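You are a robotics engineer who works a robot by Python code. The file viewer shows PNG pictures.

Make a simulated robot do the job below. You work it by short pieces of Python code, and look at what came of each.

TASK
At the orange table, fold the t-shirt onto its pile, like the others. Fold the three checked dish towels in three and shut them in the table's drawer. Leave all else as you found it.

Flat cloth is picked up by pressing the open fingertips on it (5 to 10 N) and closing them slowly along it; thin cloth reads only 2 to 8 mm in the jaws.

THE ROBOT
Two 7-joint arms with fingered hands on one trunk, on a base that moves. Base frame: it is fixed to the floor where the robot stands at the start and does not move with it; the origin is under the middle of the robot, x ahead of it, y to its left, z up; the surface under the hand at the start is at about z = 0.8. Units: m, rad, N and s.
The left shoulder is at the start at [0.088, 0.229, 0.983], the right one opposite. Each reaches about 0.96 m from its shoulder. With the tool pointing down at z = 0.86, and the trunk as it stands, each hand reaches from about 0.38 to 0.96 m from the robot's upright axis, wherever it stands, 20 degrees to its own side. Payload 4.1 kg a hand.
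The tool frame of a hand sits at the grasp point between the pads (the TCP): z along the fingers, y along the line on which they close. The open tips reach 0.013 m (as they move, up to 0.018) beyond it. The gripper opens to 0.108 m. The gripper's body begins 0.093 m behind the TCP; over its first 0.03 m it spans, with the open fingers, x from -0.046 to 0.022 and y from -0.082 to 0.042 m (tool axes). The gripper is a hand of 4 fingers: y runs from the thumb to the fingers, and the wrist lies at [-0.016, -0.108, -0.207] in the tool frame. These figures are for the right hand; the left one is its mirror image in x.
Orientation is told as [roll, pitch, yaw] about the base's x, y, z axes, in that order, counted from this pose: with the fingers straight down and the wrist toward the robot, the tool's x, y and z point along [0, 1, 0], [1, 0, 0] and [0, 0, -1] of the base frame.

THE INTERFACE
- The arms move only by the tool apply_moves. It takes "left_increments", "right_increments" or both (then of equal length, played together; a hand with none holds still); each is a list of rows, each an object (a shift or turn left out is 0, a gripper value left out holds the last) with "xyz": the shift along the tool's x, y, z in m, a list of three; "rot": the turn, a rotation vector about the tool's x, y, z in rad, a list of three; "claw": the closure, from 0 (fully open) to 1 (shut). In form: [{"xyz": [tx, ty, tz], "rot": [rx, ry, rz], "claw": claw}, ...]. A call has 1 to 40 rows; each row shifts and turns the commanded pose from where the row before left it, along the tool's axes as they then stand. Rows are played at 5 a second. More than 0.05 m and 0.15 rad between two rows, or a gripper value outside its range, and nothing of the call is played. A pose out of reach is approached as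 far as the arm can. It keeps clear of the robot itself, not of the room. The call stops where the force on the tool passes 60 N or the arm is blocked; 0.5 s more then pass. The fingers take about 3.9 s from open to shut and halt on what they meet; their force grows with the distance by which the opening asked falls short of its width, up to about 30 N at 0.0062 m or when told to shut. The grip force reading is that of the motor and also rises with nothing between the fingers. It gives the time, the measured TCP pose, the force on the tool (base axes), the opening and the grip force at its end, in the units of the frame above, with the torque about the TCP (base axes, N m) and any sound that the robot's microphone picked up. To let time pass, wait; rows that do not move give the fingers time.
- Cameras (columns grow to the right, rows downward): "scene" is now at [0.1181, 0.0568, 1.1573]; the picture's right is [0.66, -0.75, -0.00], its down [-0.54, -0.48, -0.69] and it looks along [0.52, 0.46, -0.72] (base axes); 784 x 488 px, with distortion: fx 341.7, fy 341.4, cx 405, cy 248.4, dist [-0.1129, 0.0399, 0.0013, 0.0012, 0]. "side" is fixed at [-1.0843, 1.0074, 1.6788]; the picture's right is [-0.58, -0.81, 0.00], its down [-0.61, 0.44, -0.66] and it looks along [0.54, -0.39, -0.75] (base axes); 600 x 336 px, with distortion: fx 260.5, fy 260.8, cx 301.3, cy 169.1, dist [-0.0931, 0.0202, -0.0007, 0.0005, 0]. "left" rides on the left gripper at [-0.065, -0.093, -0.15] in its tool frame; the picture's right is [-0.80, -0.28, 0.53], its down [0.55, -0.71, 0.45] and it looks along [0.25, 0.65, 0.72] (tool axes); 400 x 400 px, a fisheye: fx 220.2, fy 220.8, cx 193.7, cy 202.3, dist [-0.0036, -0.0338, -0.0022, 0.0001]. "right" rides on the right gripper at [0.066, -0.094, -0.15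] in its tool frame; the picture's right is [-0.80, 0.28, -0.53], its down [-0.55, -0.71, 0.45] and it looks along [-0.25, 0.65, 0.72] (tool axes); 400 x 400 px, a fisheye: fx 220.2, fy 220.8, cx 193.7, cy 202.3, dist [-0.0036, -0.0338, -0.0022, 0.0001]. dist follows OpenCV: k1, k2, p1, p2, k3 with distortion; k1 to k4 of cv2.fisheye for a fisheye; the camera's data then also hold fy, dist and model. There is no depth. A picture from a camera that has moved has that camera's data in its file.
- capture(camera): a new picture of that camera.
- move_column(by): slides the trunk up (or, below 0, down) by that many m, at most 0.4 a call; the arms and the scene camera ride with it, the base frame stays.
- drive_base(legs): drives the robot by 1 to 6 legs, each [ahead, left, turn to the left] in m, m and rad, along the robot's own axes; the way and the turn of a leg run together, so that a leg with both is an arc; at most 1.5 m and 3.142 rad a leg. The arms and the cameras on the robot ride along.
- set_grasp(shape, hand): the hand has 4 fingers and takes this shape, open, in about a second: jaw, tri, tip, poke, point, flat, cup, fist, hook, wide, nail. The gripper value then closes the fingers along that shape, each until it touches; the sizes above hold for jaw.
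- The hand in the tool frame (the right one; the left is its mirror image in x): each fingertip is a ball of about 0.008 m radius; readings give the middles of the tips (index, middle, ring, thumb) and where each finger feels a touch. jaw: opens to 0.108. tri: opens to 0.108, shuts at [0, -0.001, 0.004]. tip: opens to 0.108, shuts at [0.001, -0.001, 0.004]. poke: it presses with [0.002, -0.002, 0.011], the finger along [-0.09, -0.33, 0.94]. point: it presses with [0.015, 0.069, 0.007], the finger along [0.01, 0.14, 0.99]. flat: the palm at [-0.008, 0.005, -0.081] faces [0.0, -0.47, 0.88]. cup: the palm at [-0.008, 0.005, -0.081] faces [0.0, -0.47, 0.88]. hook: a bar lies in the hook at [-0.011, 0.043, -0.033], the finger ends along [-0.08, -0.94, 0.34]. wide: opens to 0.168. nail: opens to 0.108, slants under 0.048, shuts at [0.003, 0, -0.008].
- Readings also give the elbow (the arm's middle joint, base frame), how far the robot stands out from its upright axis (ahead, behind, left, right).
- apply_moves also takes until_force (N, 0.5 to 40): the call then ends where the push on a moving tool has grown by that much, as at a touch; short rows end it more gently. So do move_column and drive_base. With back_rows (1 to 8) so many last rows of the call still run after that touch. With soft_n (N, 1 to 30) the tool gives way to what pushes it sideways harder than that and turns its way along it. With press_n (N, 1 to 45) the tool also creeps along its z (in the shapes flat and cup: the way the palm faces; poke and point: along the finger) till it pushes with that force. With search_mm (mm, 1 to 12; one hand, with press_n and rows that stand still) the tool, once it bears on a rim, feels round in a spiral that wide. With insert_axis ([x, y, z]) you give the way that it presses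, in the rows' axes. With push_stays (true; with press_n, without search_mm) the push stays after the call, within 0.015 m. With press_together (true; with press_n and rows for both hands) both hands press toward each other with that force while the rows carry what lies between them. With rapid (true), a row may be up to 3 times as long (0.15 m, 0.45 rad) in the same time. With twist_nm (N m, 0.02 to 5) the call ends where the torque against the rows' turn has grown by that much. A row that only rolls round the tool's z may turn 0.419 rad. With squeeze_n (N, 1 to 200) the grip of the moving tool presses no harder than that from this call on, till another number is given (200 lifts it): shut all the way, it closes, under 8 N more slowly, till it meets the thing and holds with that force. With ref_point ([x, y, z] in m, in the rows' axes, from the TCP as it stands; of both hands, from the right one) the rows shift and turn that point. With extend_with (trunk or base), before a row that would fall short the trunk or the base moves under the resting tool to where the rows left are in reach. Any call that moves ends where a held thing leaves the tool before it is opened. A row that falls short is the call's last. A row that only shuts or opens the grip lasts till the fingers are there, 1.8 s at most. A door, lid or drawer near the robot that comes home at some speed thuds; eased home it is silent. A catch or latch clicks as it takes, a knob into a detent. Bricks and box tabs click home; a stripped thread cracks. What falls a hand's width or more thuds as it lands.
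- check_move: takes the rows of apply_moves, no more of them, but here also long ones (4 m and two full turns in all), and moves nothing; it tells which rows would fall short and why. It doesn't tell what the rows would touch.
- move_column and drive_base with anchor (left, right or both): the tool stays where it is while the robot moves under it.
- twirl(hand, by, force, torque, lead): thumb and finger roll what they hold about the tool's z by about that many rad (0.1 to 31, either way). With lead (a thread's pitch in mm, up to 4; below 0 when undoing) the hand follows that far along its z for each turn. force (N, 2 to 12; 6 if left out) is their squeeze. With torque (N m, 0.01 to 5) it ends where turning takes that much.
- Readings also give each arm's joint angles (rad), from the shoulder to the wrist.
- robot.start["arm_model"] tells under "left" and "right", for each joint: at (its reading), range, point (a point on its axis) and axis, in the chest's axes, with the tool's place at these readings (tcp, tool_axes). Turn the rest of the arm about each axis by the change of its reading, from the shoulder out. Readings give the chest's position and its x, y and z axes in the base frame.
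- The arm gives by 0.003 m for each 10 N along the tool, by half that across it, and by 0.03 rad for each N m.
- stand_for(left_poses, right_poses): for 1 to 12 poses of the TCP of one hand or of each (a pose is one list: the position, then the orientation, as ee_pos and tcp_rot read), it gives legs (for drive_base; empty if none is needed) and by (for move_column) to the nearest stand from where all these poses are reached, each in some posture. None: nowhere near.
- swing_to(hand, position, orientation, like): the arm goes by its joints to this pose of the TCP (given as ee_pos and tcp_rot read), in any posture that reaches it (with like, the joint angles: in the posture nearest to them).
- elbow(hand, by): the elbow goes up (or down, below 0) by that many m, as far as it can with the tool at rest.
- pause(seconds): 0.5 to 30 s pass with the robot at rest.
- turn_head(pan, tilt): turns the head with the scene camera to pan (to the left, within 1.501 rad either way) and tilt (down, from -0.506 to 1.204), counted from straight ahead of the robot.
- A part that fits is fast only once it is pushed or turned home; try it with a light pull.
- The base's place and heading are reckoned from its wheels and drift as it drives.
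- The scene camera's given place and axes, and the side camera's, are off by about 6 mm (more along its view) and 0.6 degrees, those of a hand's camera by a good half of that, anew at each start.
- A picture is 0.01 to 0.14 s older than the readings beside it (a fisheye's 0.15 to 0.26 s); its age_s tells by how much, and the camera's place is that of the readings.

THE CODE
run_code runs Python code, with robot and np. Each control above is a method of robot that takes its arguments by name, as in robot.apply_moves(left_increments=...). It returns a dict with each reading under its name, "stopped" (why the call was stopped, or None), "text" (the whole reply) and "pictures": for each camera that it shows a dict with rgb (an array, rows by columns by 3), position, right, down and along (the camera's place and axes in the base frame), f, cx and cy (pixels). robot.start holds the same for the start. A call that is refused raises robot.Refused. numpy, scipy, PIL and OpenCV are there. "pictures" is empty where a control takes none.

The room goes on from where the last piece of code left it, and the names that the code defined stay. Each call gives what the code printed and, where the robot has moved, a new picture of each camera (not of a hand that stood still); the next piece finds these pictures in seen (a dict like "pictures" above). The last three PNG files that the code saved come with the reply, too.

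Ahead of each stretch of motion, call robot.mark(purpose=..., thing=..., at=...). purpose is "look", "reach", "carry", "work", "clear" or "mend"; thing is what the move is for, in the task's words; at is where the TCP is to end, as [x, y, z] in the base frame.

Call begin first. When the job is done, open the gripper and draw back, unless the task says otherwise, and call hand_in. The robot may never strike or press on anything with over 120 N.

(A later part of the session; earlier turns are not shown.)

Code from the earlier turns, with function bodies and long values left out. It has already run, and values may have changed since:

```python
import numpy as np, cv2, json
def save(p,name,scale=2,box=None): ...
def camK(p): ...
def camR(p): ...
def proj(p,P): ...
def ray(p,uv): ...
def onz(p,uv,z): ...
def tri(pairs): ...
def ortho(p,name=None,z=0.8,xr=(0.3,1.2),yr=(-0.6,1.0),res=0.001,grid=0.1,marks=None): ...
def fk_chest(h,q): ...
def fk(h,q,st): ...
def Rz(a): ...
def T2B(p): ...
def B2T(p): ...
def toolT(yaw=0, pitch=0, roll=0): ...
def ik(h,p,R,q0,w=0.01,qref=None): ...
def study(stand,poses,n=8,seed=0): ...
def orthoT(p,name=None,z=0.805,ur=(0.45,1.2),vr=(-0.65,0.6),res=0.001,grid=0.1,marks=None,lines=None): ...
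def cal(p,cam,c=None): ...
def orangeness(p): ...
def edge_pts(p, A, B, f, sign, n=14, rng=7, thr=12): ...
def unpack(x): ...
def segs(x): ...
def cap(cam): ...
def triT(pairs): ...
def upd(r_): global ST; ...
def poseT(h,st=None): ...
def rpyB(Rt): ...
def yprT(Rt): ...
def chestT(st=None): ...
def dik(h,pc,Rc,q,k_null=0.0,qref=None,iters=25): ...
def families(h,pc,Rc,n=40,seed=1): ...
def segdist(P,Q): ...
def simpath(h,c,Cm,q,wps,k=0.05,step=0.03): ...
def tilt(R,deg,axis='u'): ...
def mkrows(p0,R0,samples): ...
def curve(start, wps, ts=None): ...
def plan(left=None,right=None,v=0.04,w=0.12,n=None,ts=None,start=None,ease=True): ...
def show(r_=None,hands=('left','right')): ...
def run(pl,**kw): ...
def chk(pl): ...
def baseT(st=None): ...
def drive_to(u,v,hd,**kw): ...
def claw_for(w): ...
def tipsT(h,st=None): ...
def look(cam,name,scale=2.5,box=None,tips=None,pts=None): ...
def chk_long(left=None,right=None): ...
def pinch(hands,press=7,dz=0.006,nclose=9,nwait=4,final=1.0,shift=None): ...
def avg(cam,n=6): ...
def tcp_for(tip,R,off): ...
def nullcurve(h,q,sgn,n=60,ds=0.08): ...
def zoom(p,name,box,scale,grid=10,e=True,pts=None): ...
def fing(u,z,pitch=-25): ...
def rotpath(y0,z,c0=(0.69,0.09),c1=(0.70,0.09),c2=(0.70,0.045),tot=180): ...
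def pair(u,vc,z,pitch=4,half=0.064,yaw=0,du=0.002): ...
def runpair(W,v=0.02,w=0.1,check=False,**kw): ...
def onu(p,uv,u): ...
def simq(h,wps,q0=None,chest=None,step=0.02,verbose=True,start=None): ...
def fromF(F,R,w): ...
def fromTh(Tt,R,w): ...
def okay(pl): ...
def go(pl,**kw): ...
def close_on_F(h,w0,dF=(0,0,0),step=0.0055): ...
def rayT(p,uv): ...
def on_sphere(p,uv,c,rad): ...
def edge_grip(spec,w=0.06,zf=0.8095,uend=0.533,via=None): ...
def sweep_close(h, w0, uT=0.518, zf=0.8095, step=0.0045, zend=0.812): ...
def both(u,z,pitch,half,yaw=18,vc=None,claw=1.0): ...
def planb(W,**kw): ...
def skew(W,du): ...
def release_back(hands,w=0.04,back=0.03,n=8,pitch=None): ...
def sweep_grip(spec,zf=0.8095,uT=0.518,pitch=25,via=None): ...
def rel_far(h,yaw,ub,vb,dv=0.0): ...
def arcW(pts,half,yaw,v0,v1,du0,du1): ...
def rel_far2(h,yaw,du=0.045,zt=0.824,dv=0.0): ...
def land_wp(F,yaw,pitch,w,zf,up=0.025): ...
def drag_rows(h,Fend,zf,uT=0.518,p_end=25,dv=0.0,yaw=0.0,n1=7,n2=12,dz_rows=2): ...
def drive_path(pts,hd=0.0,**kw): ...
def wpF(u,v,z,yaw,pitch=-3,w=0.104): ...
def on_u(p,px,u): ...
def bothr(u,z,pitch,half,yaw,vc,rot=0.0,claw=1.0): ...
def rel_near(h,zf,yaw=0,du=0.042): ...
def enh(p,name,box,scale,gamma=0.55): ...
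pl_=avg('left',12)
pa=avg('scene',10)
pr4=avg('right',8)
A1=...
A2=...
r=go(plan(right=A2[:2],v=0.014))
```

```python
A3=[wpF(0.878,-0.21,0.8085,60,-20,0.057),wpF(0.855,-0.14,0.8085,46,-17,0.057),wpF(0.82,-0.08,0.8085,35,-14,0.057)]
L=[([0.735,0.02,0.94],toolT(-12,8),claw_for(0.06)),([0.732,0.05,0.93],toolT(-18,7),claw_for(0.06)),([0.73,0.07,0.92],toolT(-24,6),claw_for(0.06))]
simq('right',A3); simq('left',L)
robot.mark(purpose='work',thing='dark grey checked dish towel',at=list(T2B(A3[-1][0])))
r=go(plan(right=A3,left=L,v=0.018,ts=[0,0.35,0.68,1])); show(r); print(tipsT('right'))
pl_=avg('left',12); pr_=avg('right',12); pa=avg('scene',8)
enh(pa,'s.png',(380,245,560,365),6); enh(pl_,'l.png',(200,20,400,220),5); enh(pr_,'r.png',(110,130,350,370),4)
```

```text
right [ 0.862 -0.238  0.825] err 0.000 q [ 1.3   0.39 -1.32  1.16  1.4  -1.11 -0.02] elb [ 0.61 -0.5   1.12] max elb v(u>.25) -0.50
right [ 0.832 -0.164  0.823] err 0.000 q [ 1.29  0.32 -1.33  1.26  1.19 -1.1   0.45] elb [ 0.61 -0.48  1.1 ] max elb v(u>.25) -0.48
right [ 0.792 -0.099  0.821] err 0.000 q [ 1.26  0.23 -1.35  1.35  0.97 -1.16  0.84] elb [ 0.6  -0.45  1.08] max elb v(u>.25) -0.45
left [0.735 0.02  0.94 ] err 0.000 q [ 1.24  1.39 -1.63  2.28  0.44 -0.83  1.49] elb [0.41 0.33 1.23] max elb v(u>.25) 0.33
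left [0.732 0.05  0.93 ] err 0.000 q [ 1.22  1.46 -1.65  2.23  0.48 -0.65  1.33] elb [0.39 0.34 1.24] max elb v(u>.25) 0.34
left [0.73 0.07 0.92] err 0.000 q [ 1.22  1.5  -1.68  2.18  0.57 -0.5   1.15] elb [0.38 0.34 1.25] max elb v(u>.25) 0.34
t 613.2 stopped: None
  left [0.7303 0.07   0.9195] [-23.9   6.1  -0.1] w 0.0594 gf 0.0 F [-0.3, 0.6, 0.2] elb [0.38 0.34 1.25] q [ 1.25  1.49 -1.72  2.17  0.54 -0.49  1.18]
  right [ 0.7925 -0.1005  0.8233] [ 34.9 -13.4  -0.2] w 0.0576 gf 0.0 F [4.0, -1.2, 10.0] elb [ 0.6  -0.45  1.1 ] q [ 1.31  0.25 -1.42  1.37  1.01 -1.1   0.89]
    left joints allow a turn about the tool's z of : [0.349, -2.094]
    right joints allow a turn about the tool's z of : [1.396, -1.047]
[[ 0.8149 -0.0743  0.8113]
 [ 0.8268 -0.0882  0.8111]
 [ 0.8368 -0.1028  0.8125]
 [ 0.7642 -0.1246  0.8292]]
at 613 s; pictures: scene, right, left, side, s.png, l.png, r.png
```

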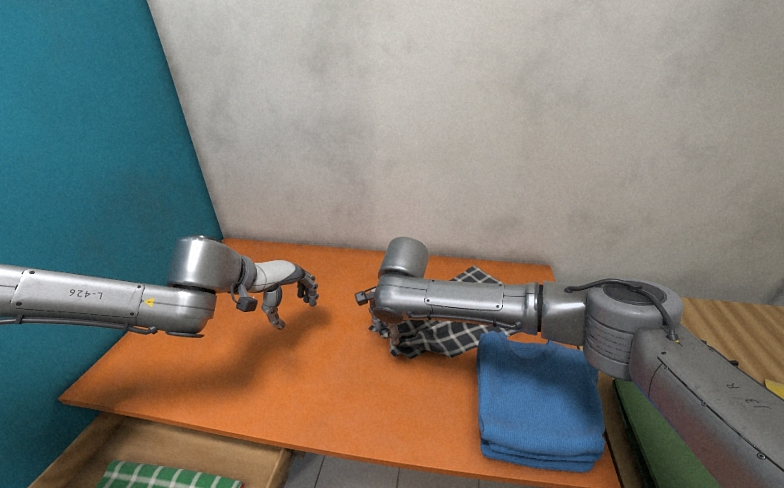

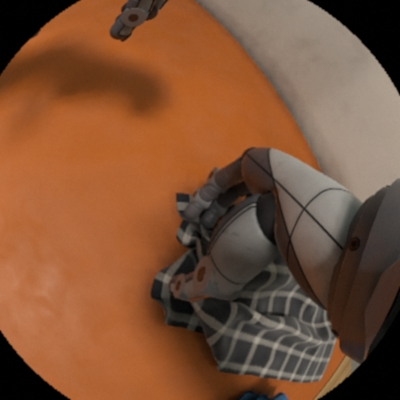

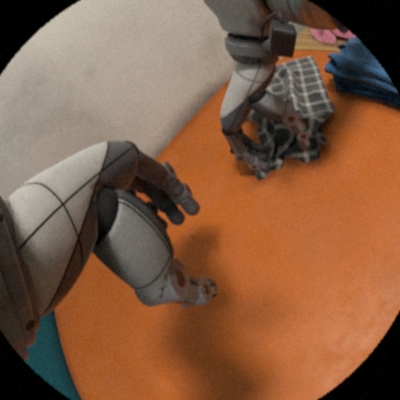

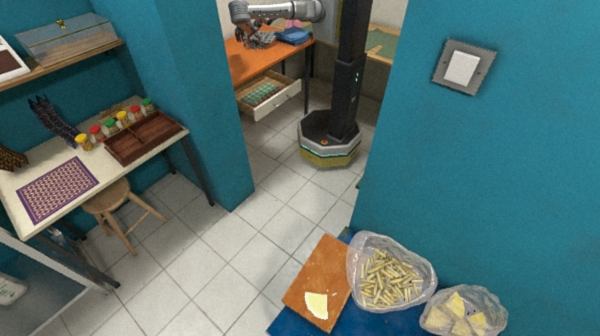

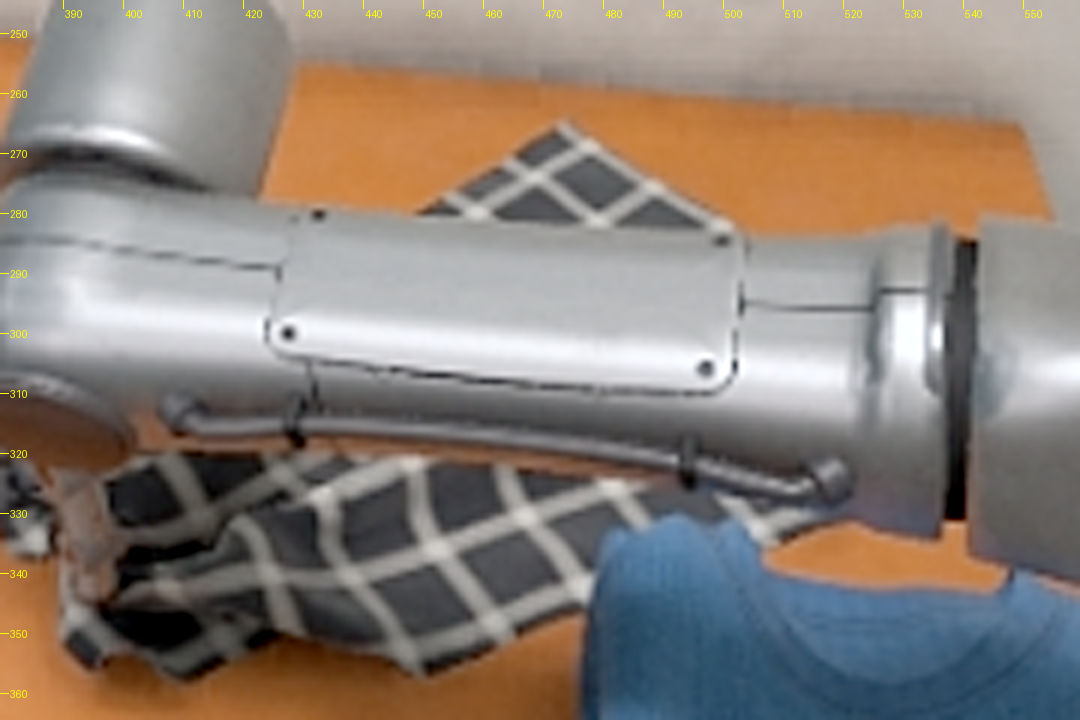

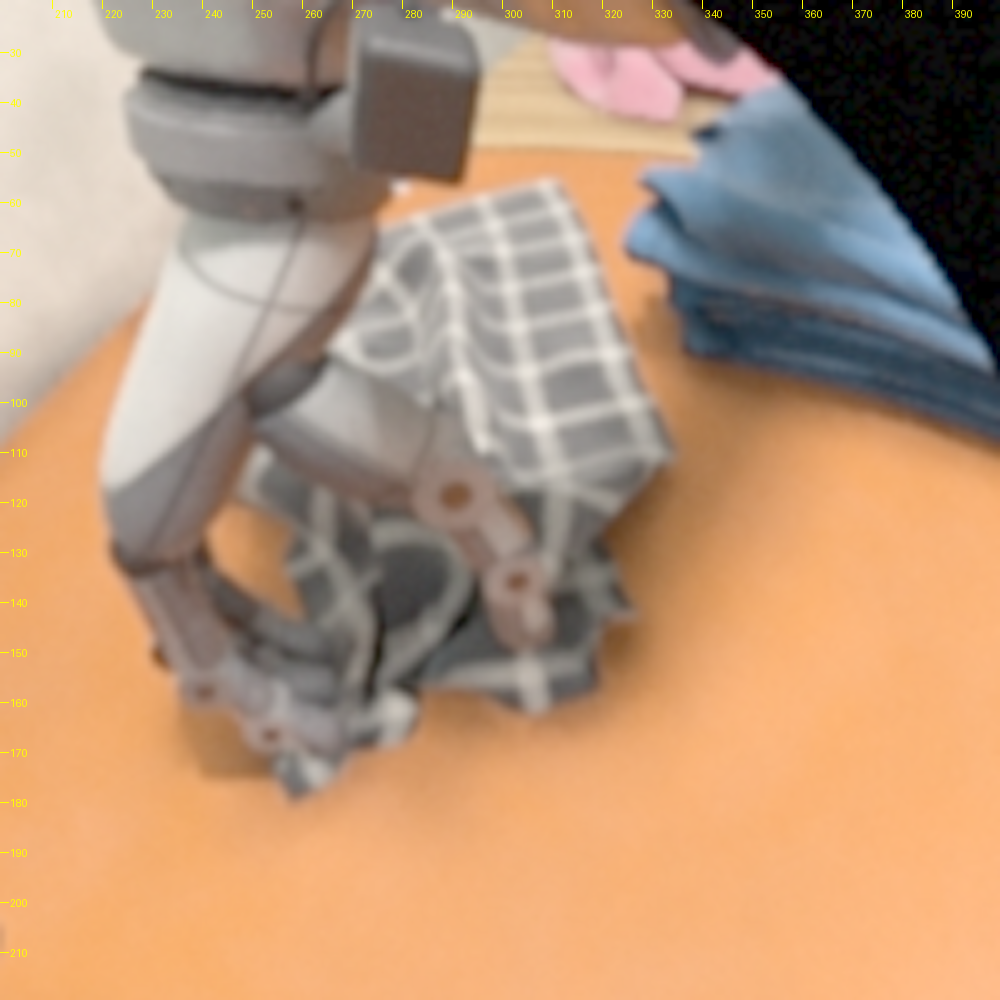

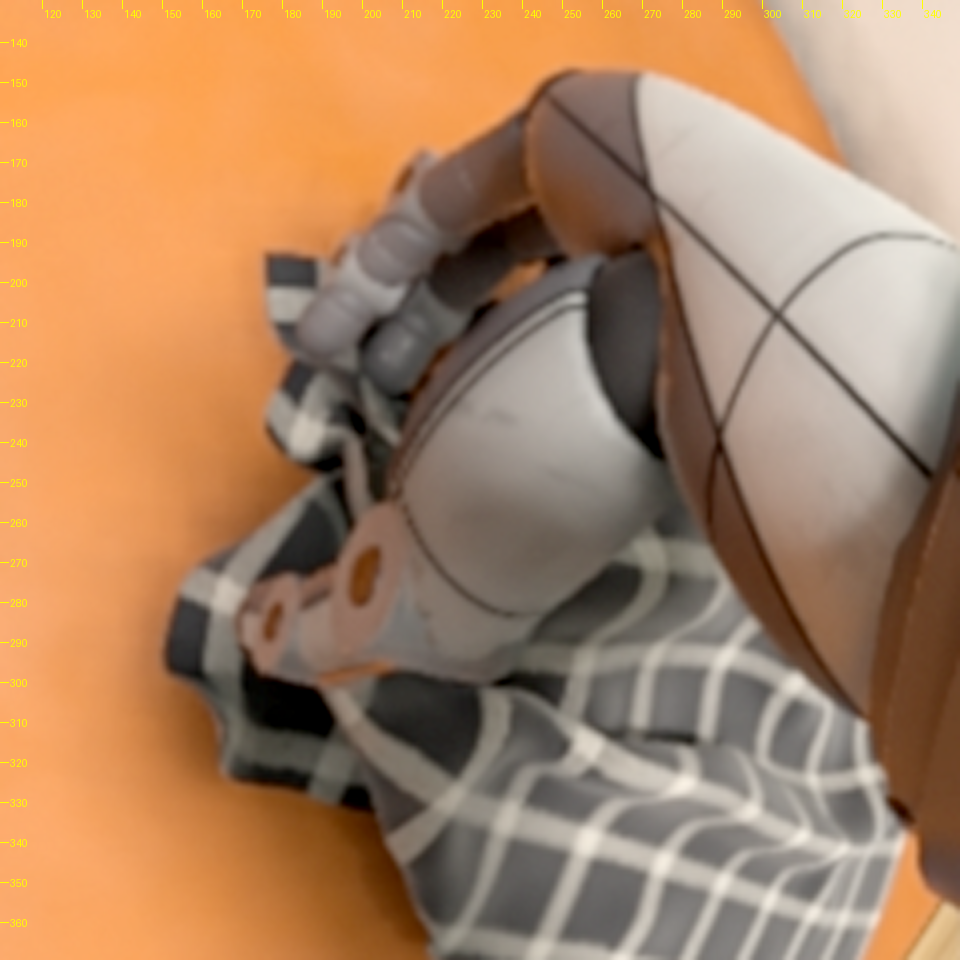

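```python
for nm,l,s_,rr in [('C2tip',(259,179),None,(176,193)),('C1tip',(326,143),(410,357.5),(166,324)),('lobe',(306,155),(391.5,348),(165,279)),('inner',(279,162),(385,334),(186,238)),('edge',(333,112),(450,357),None)]:
    pairs=([(pa,s_)] if s_ else [])+([(pl_,l)] if l else [])+([(pr_,rr)] if rr else [])
    X,e=triT(pairs); print(nm,np.round(X,3),e)
Rr=[wpF(0.815,-0.085,0.835,33,-12,0.06),wpF(0.77,-0.15,0.875,25,-3,0.075),wpF(0.735,-0.185,0.872,15,-3,0.085)]
simq('right',Rr)
robot.mark(purpose='reach',thing='dark grey checked dish towel',at=list(T2B(Rr[-1][0])))
r=go(plan(right=Rr,v=0.025)); show(r,['right'])
pl_=avg('left',12); pr_=avg('right',12); pa=avg('scene',8)
enh(pa,'s.png',(350,245,560,375),5); enh(pl_,'l.png',(220,40,380,200),6); enh(pr_,'r.png',(60,60,280,280),4.5)
```

```text
C2tip [ 0.805 -0.05   0.816] [0.0002 0.0002]
C1tip [ 0.744 -0.157  0.808] [0.0022 0.0011 0.0027]
lobe [ 0.759 -0.116  0.816] [0.0009 0.0008 0.0003]
inner [ 0.798 -0.093  0.811] [0.0007 0.0003 0.0004]
edge [ 0.768 -0.243  0.8  ] [0. 0.]
right [ 0.785 -0.105  0.847] err 0.000 q [ 1.31  0.3  -1.39  1.47  0.97 -1.16  0.97] elb [ 0.61 -0.47  1.11] max elb v(u>.25) -0.46
right [ 0.729 -0.169  0.881] err 0.000 q [ 1.19  0.52 -1.36  1.94  0.67 -1.33  1.32] elb [ 0.59 -0.56  1.09] max elb v(u>.25) -0.49
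right [ 0.687 -0.198  0.879] err 0.000 q [ 1.12  0.55 -1.36  2.11  0.58 -1.53  1.53] elb [ 0.58 -0.58  1.07] max elb v(u>.25) -0.57
t 615.8 stopped: None
  right [ 0.6863 -0.1981  0.8755] [15.3 -3.6  0.2] w 0.085 gf 0.1 F [1.4, -0.3, -2.2] elb [ 0.59 -0.58  1.09] q [ 1.17  0.56 -1.42  2.1   0.6  -1.48  1.57]
    right joints allow a turn about the tool's z of : [1.571, -4.363]
at 616 s; pictures: scene, right, side, s.png, l.png, r.png
```

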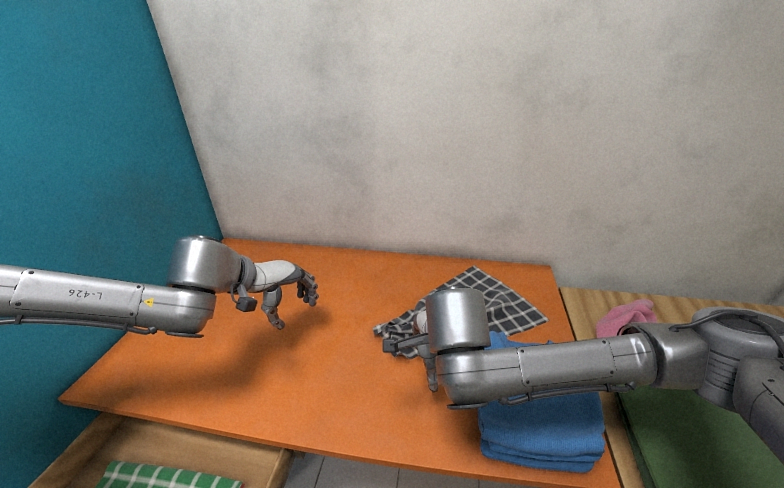

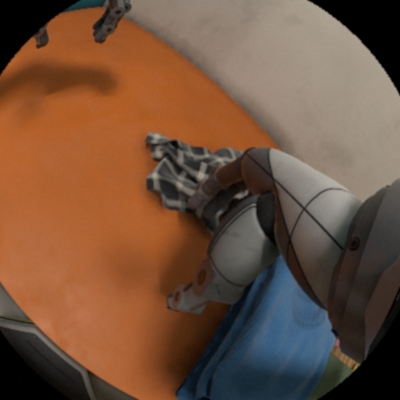

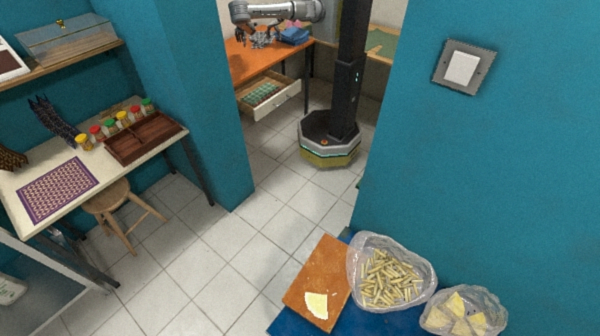

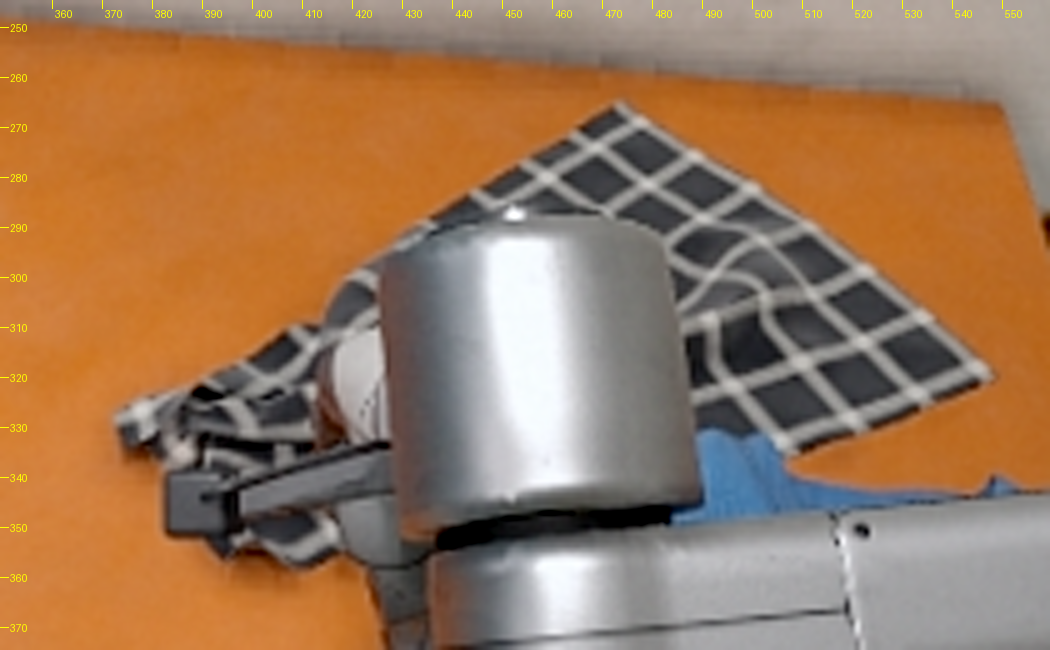

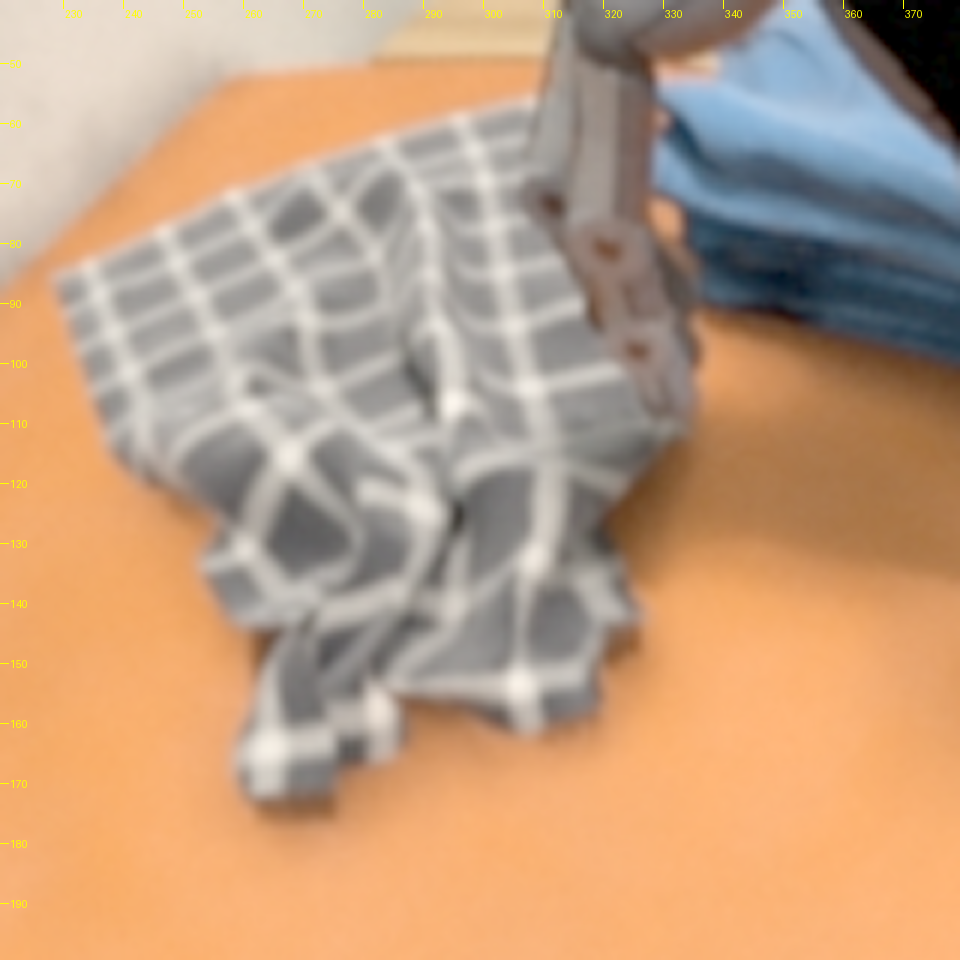

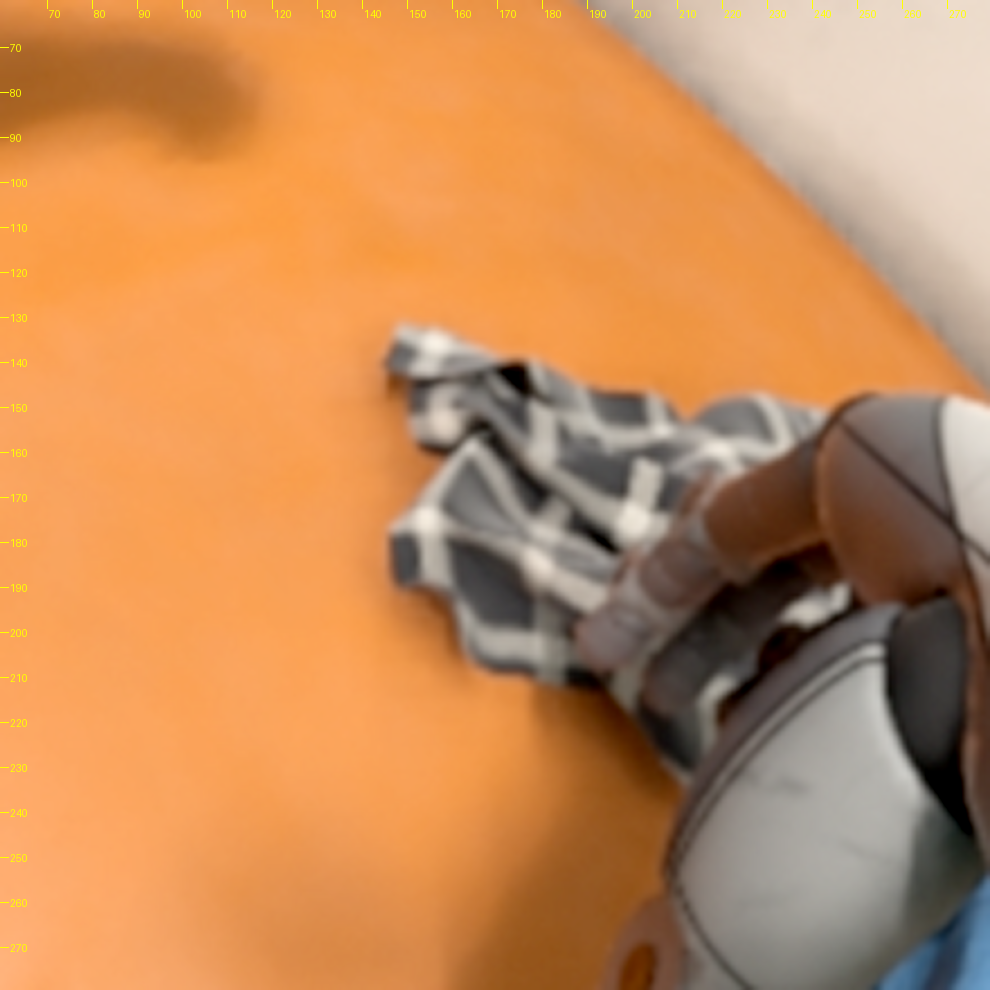

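```python
for nm,l,rr in [('C2cross',(264,164),(156,136)),('C2hem0',(264,172),(148,132)),('C2tip',(275,172),(145,141)),('C2edge1',(274,163),(155,142)),('C2back',(270,144),(178,141)),('inner',(282,158),(157,153)),('lobe',(306,154),(154,175)),('lobe2',(318,151),(156,189)),('C1cross',(321,139),(165,202)),('C1tip',(326,143),(164,207)),('C1x2',(316,134),(181,203)),('ridge',(308,133),(180,185))]:
    X,e=triT([(pl_,l),(pr_,rr)]); print(nm,np.round(X,3),e)
orthoT(pl_,'l.png',z=0.808,ur=(0.68,0.92),vr=(-0.28,0.0),res=0.0003,grid=0.02)
orthoT(pr_,'r.png',z=0.808,ur=(0.68,0.92),vr=(-0.28,0.0),res=0.0003,grid=0.02)
```

```text
C2cross [ 0.81  -0.074  0.819] [0.0019 0.0019]
C2hem0 [ 0.803 -0.063  0.819] [0.0006 0.0006]
C2tip [ 0.789 -0.071  0.815] [0.0003 0.0003]
C2edge1 [ 0.797 -0.082  0.82 ] [0.0003 0.0003]
C2back [ 0.814 -0.104  0.835] [0.0008 0.0008]
inner [ 0.79  -0.096  0.817] [0.002 0.002]
lobe [ 0.76  -0.118  0.816] [0.0013 0.0013]
lobe2 [ 0.748 -0.133  0.813] [0.0003 0.0003]
C1cross [ 0.748 -0.154  0.815] [0.0047 0.0047]
C1tip [ 0.744 -0.157  0.807] [0.0022 0.0022]
C1x2 [ 0.768 -0.169  0.807] [0.0024 0.0024]
ridge [ 0.771 -0.151  0.826] [0.001 0.001]
at 616 s; pictures: l.png, r.png
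```

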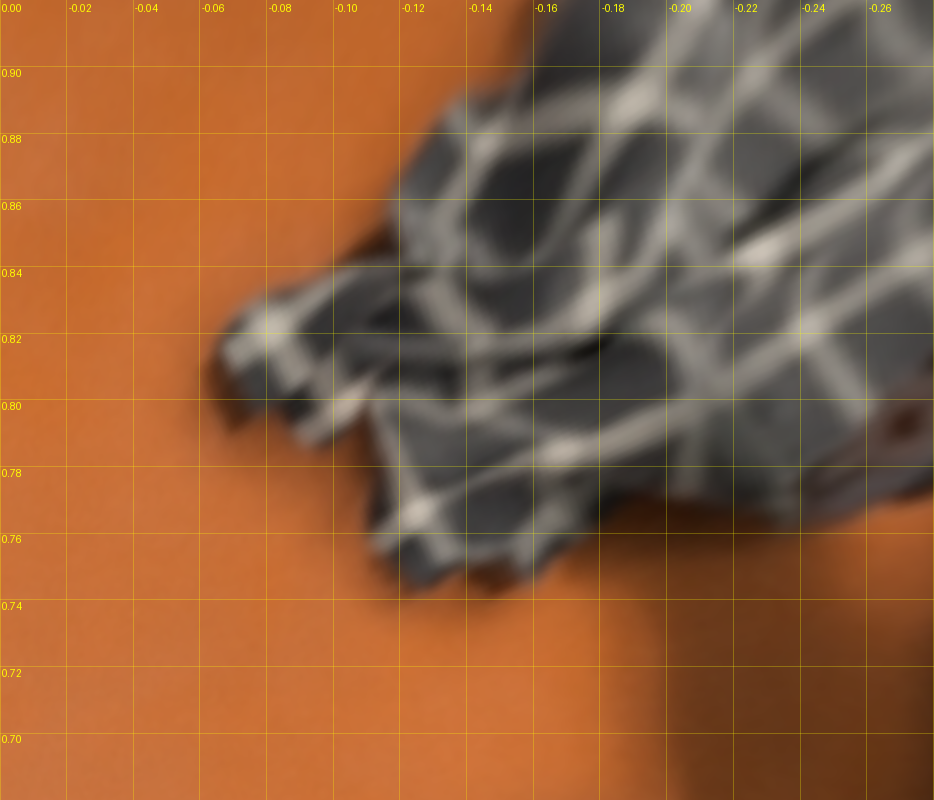

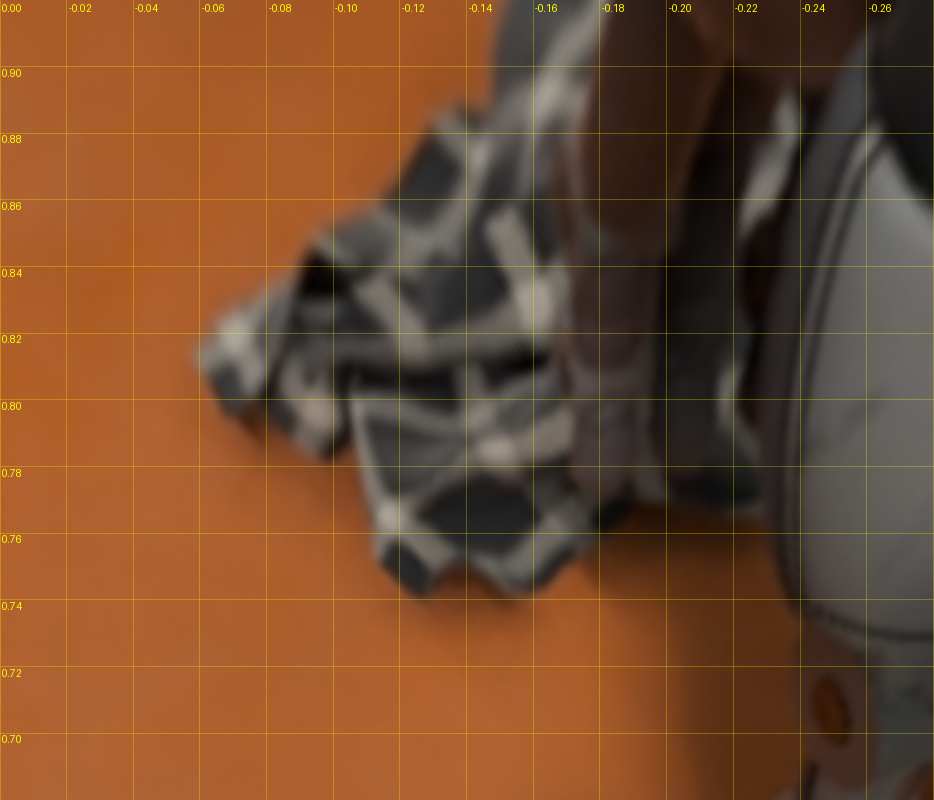

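```python
L1=[wpF(0.795,-0.045,0.865,-42,-3,0.065),wpF(0.802,-0.072,0.835,-45,-6,0.065),wpF(0.803,-0.074,0.8108,-45,-6,0.065)]
R1=[wpF(0.748,-0.17,0.85,22,-4,0.085),wpF(0.756,-0.161,0.826,25,-4,0.085),wpF(0.760,-0.158,0.8088,25,-4,0.085)]
simq('left',L1); simq('right',R1)
robot.mark(purpose='reach',thing='dark grey checked dish towel',at=list(T2B(L1[-1][0])))
r=go(plan(left=L1,right=R1,v=0.02,ts=[0,0.55,0.8,1])); show(r); print(tipsT('left')[:2],tipsT('right')[:2])
L2=[wpF(0.83,-0.052,0.8105,-45,-6,0.065),wpF(0.853,-0.032,0.8102,-45,-6,0.065)]
R2=[wpF(0.715,-0.175,0.8084,8,-4,0.085),wpF(0.678,-0.185,0.8084,-8,-4,0.085)]
robot.mark(purpose='work',thing='dark grey checked dish towel',at=list(T2B(R2[-1][0])))
r=go(plan(left=L2,right=R2,v=0.011,ts=[0,0.5,1])); show(r); print(tipsT('left')[:2],tipsT('right')[:2])
pl_=avg('left',8); pr_=avg('right',8); pa=avg('scene',8)
enh(pa,'s.png',(330,245,560,405),4.5); enh(pl_,'l.png',(140,60,380,300),4); enh(pr_,'r.png',(60,40,300,280),4)
```

```text
left [ 0.765 -0.018  0.871] err 0.000 q [ 1.47  1.17 -1.91  1.99  1.   -0.43  0.73] elb [0.49 0.27 1.25] max elb v(u>.25) 0.33
left [ 0.774 -0.044  0.843] err 0.000 q [ 1.47  1.06 -1.92  1.91  1.08 -0.44  0.66] elb [0.52 0.24 1.24] max elb v(u>.25) 0.25
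left [ 0.775 -0.046  0.819] err 0.000 q [ 1.41  1.03 -1.89  1.87  1.02 -0.44  0.68] elb [0.53 0.24 1.22] max elb v(u>.25) 0.24
right [ 0.702 -0.189  0.857] err 0.000 q [ 1.16  0.55 -1.43  2.02  0.61 -1.36  1.43] elb [ 0.59 -0.58  1.08] max elb v(u>.25) -0.58
right [ 0.711 -0.182  0.833] err 0.000 q [ 1.13  0.53 -1.44  1.95  0.59 -1.29  1.36] elb [ 0.58 -0.57  1.07] max elb v(u>.25) -0.57
right [ 0.715 -0.179  0.816] err 0.000 q [ 1.1   0.51 -1.44  1.91  0.56 -1.27  1.34] elb [ 0.58 -0.57  1.05] max elb v(u>.25) -0.57
t 618.7 stopped: None
  left [ 0.7751 -0.0461  0.8195] [-45.2  -6.1   0. ] w 0.0644 gf 0.0 F [0.4, 0.4, 2.0] elb [0.53 0.23 1.24] q [ 1.48  1.01 -2.01  1.86  0.98 -0.37  0.76]
  right [ 0.7146 -0.1783  0.8172] [24.7 -4.  -0.2] w 0.085 gf 0.1 F [-1.2, 0.9, 1.4] elb [ 0.58 -0.57  1.07] q [ 1.14  0.52 -1.49  1.91  0.56 -1.25  1.38]
    left joints allow a turn about the tool's z of : [0.175, -1.745]
    right joints allow a turn about the tool's z of : [1.571, -3.491]
[[ 0.7952 -0.0796  0.8113]
 [ 0.8091 -0.0655  0.8115]] [[ 0.7563 -0.1499  0.8088]
 [ 0.7637 -0.1657  0.8101]]
t 621.4 stopped: None
  left [ 0.8251 -0.0034  0.8187] [-45.3  -6.   -0.1] w 0.0656 gf 0.2 F [-0.9, -0.6, 2.5] elb [0.54 0.21 1.25] q [ 1.54  0.96 -2.06  1.68  1.5  -0.29  0.28]
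  right [ 0.6298 -0.1789  0.8168] [-7.9 -3.7 -0.1] w 0.0852 gf 0.1 F [1.2, 2.6, 4.2] elb [ 0.56 -0.52  1.01] q [ 1.02  0.35 -1.46  2.06  0.46 -1.85  1.96]
    left joints allow a turn about the tool's z of : [0.0, 0.0]
    right joints allow a turn about the tool's z of : [0.873, -1.745]
[[ 0.8462 -0.0376  0.8106]
 [ 0.8606 -0.0248  0.8104]] [[ 0.6803 -0.1774  0.8086]
 [ 0.678  -0.1948  0.81  ]]
at 622 s; pictures: scene, right, left, side, s.png, l.png, r.png
```

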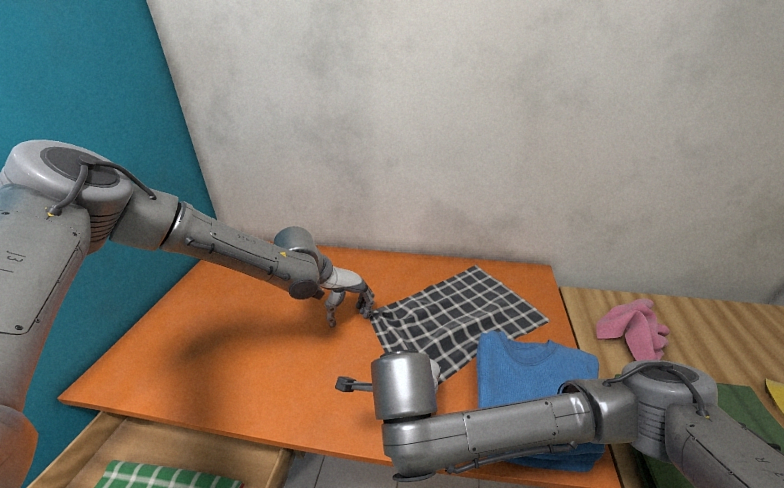

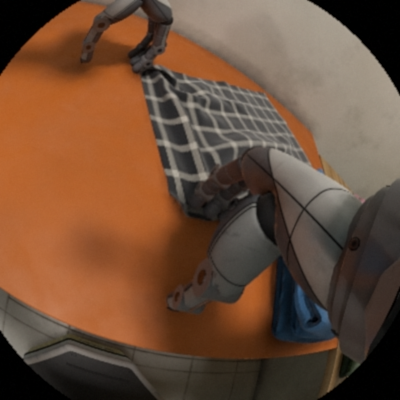

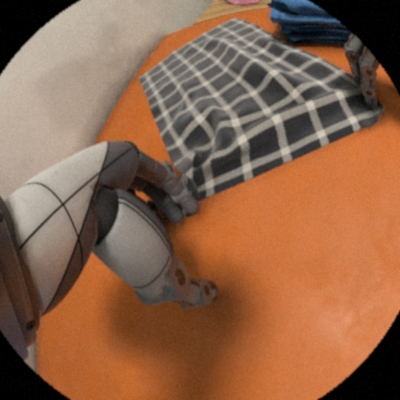

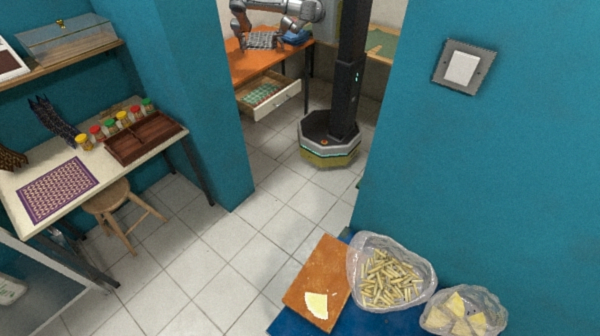

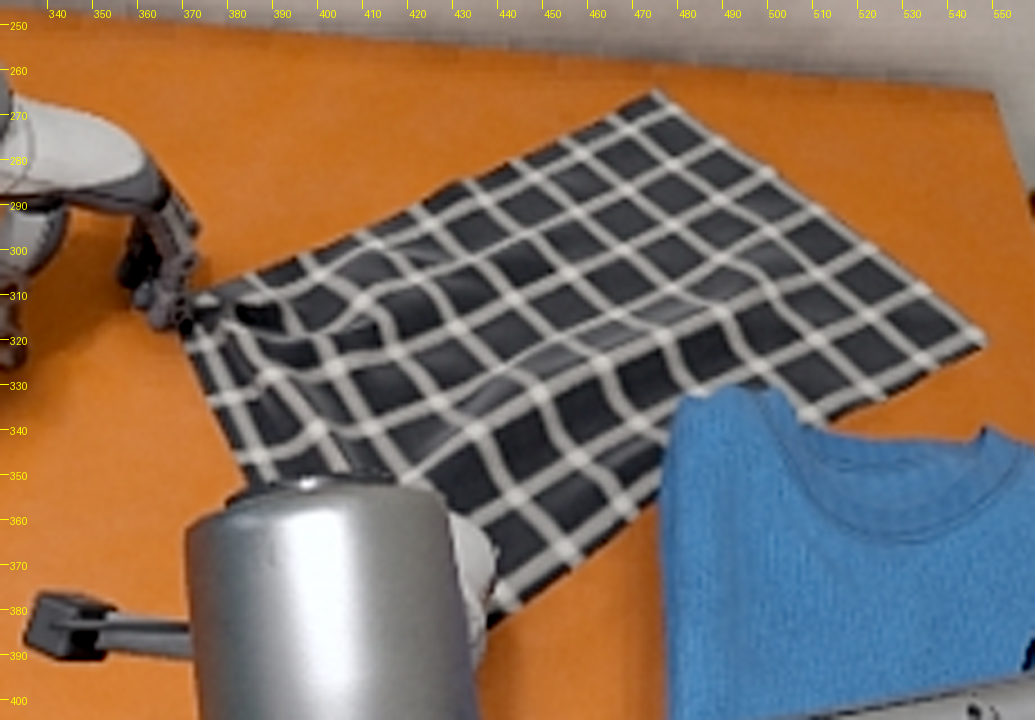

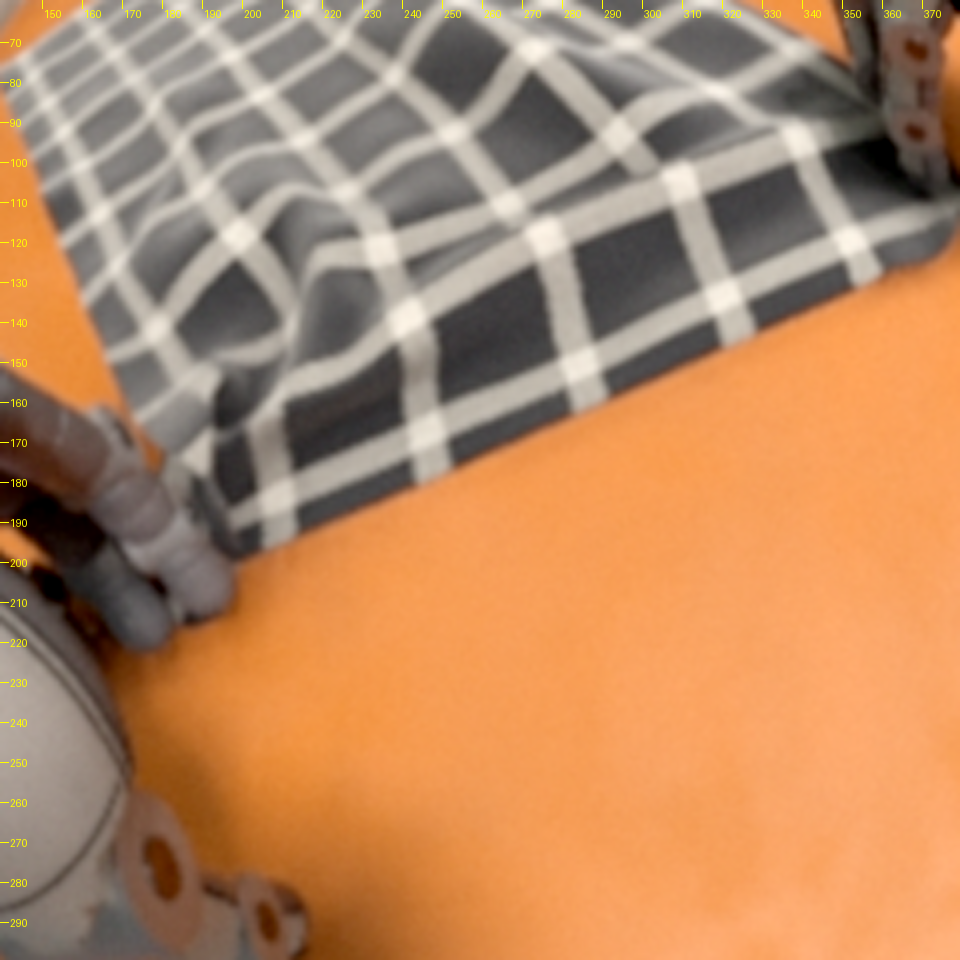

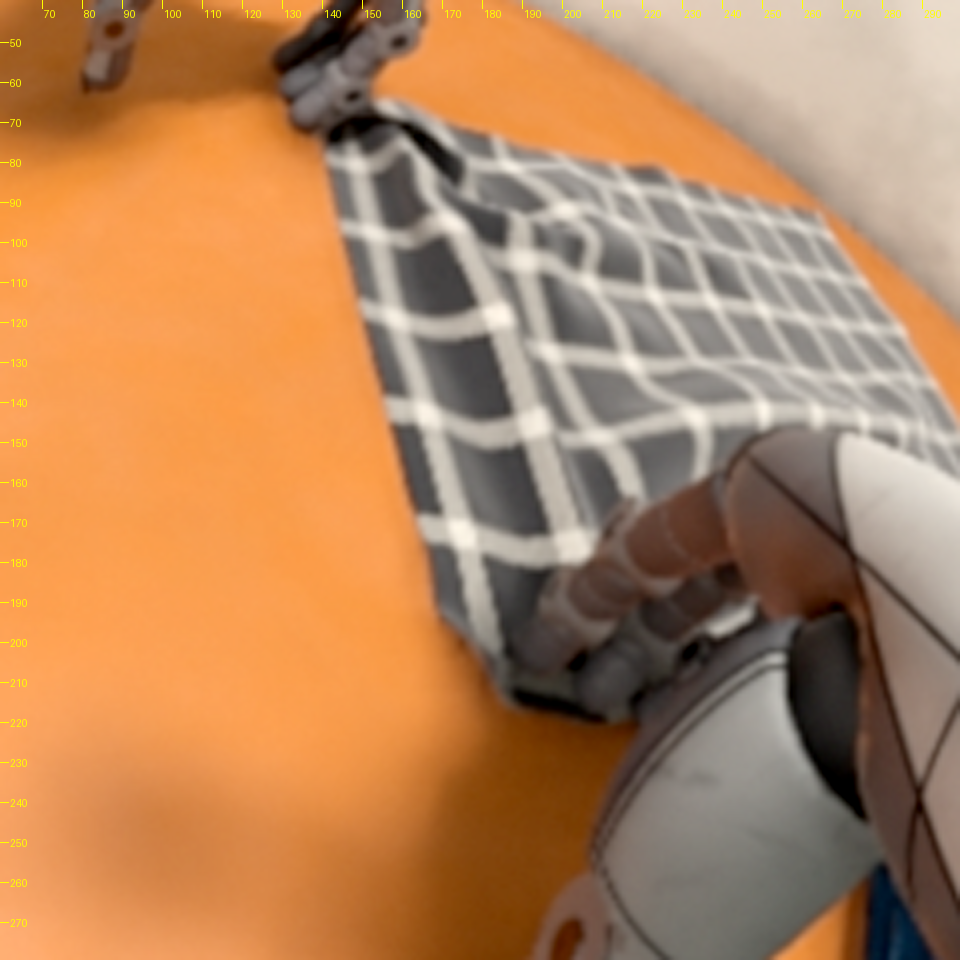

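```python
L2=[wpF(0.868,-0.022,0.8102,-45,-6,0.065),wpF(0.883,-0.010,0.812,-44,-6,0.065),wpF(0.888,-0.006,0.835,-40,-5,0.07),wpF(0.875,-0.01,0.85,-36,-3,0.075)]
simq('left',L2)
robot.mark(purpose='work',thing='dark grey checked dish towel',at=list(T2B(L2[-1][0])))
r=go(plan(left=L2,v=0.01,ts=[0,0.27,0.54,0.8,1],ease=False)); show(r); print(tipsT('left')[:2],tipsT('right')[:2])
pl_=avg('left',8); pr_=avg('right',8); pa=avg('scene',8)
enh(pa,'s.png',(330,245,560,405),4.5); enh(pl_,'l.png',(140,60,380,300),4); enh(pr_,'r.png',(60,40,300,280),4)
```

```text
left [0.84  0.006 0.818] err 0.000 q [ 1.52  0.96 -2.    1.61  1.64 -0.33  0.13] elb [0.55 0.21 1.24] max elb v(u>.25) 0.21
left [0.855 0.017 0.82 ] err 0.000 q [ 1.48  0.96 -1.92  1.54  1.71 -0.39  0.03] elb [0.55 0.21 1.23] max elb v(u>.25) 0.21
left [0.856 0.021 0.843] err 0.000 q [ 1.51  1.   -1.95  1.6   1.6  -0.38  0.2 ] elb [0.54 0.22 1.24] max elb v(u>.25) 0.22
left [0.839 0.016 0.856] err 0.000 q [ 1.52  1.06 -1.97  1.72  1.26 -0.34  0.58] elb [0.52 0.24 1.25] max elb v(u>.25) 0.24
t 625.3 stopped: None
  left [0.8383 0.0155 0.8556] [-35.6  -3.    0.3] w 0.0764 gf 0.0 F [-1.2, 0.3, -1.0] elb [0.52 0.23 1.26] q [ 1.55  1.05 -2.04  1.73  1.2  -0.31  0.66]
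  right [ 0.6292 -0.1792  0.8171] [-7.9 -3.6 -0.1] w 0.0856 gf 0.0 F [-0.7, 1.5, 6.9] elb [ 0.56 -0.52  1.01] q [ 1.01  0.35 -1.46  2.06  0.46 -1.85  1.96]
    left joints allow a turn about the tool's z of : [0.0, -2.967]
[[ 0.8693 -0.0163  0.8484]
 [ 0.8805 -0.0021  0.8485]] [[ 0.6796 -0.1777  0.809 ]
 [ 0.6773 -0.195   0.8104]]
at 625 s; pictures: scene, left, side, s.png, l.png, r.png
```

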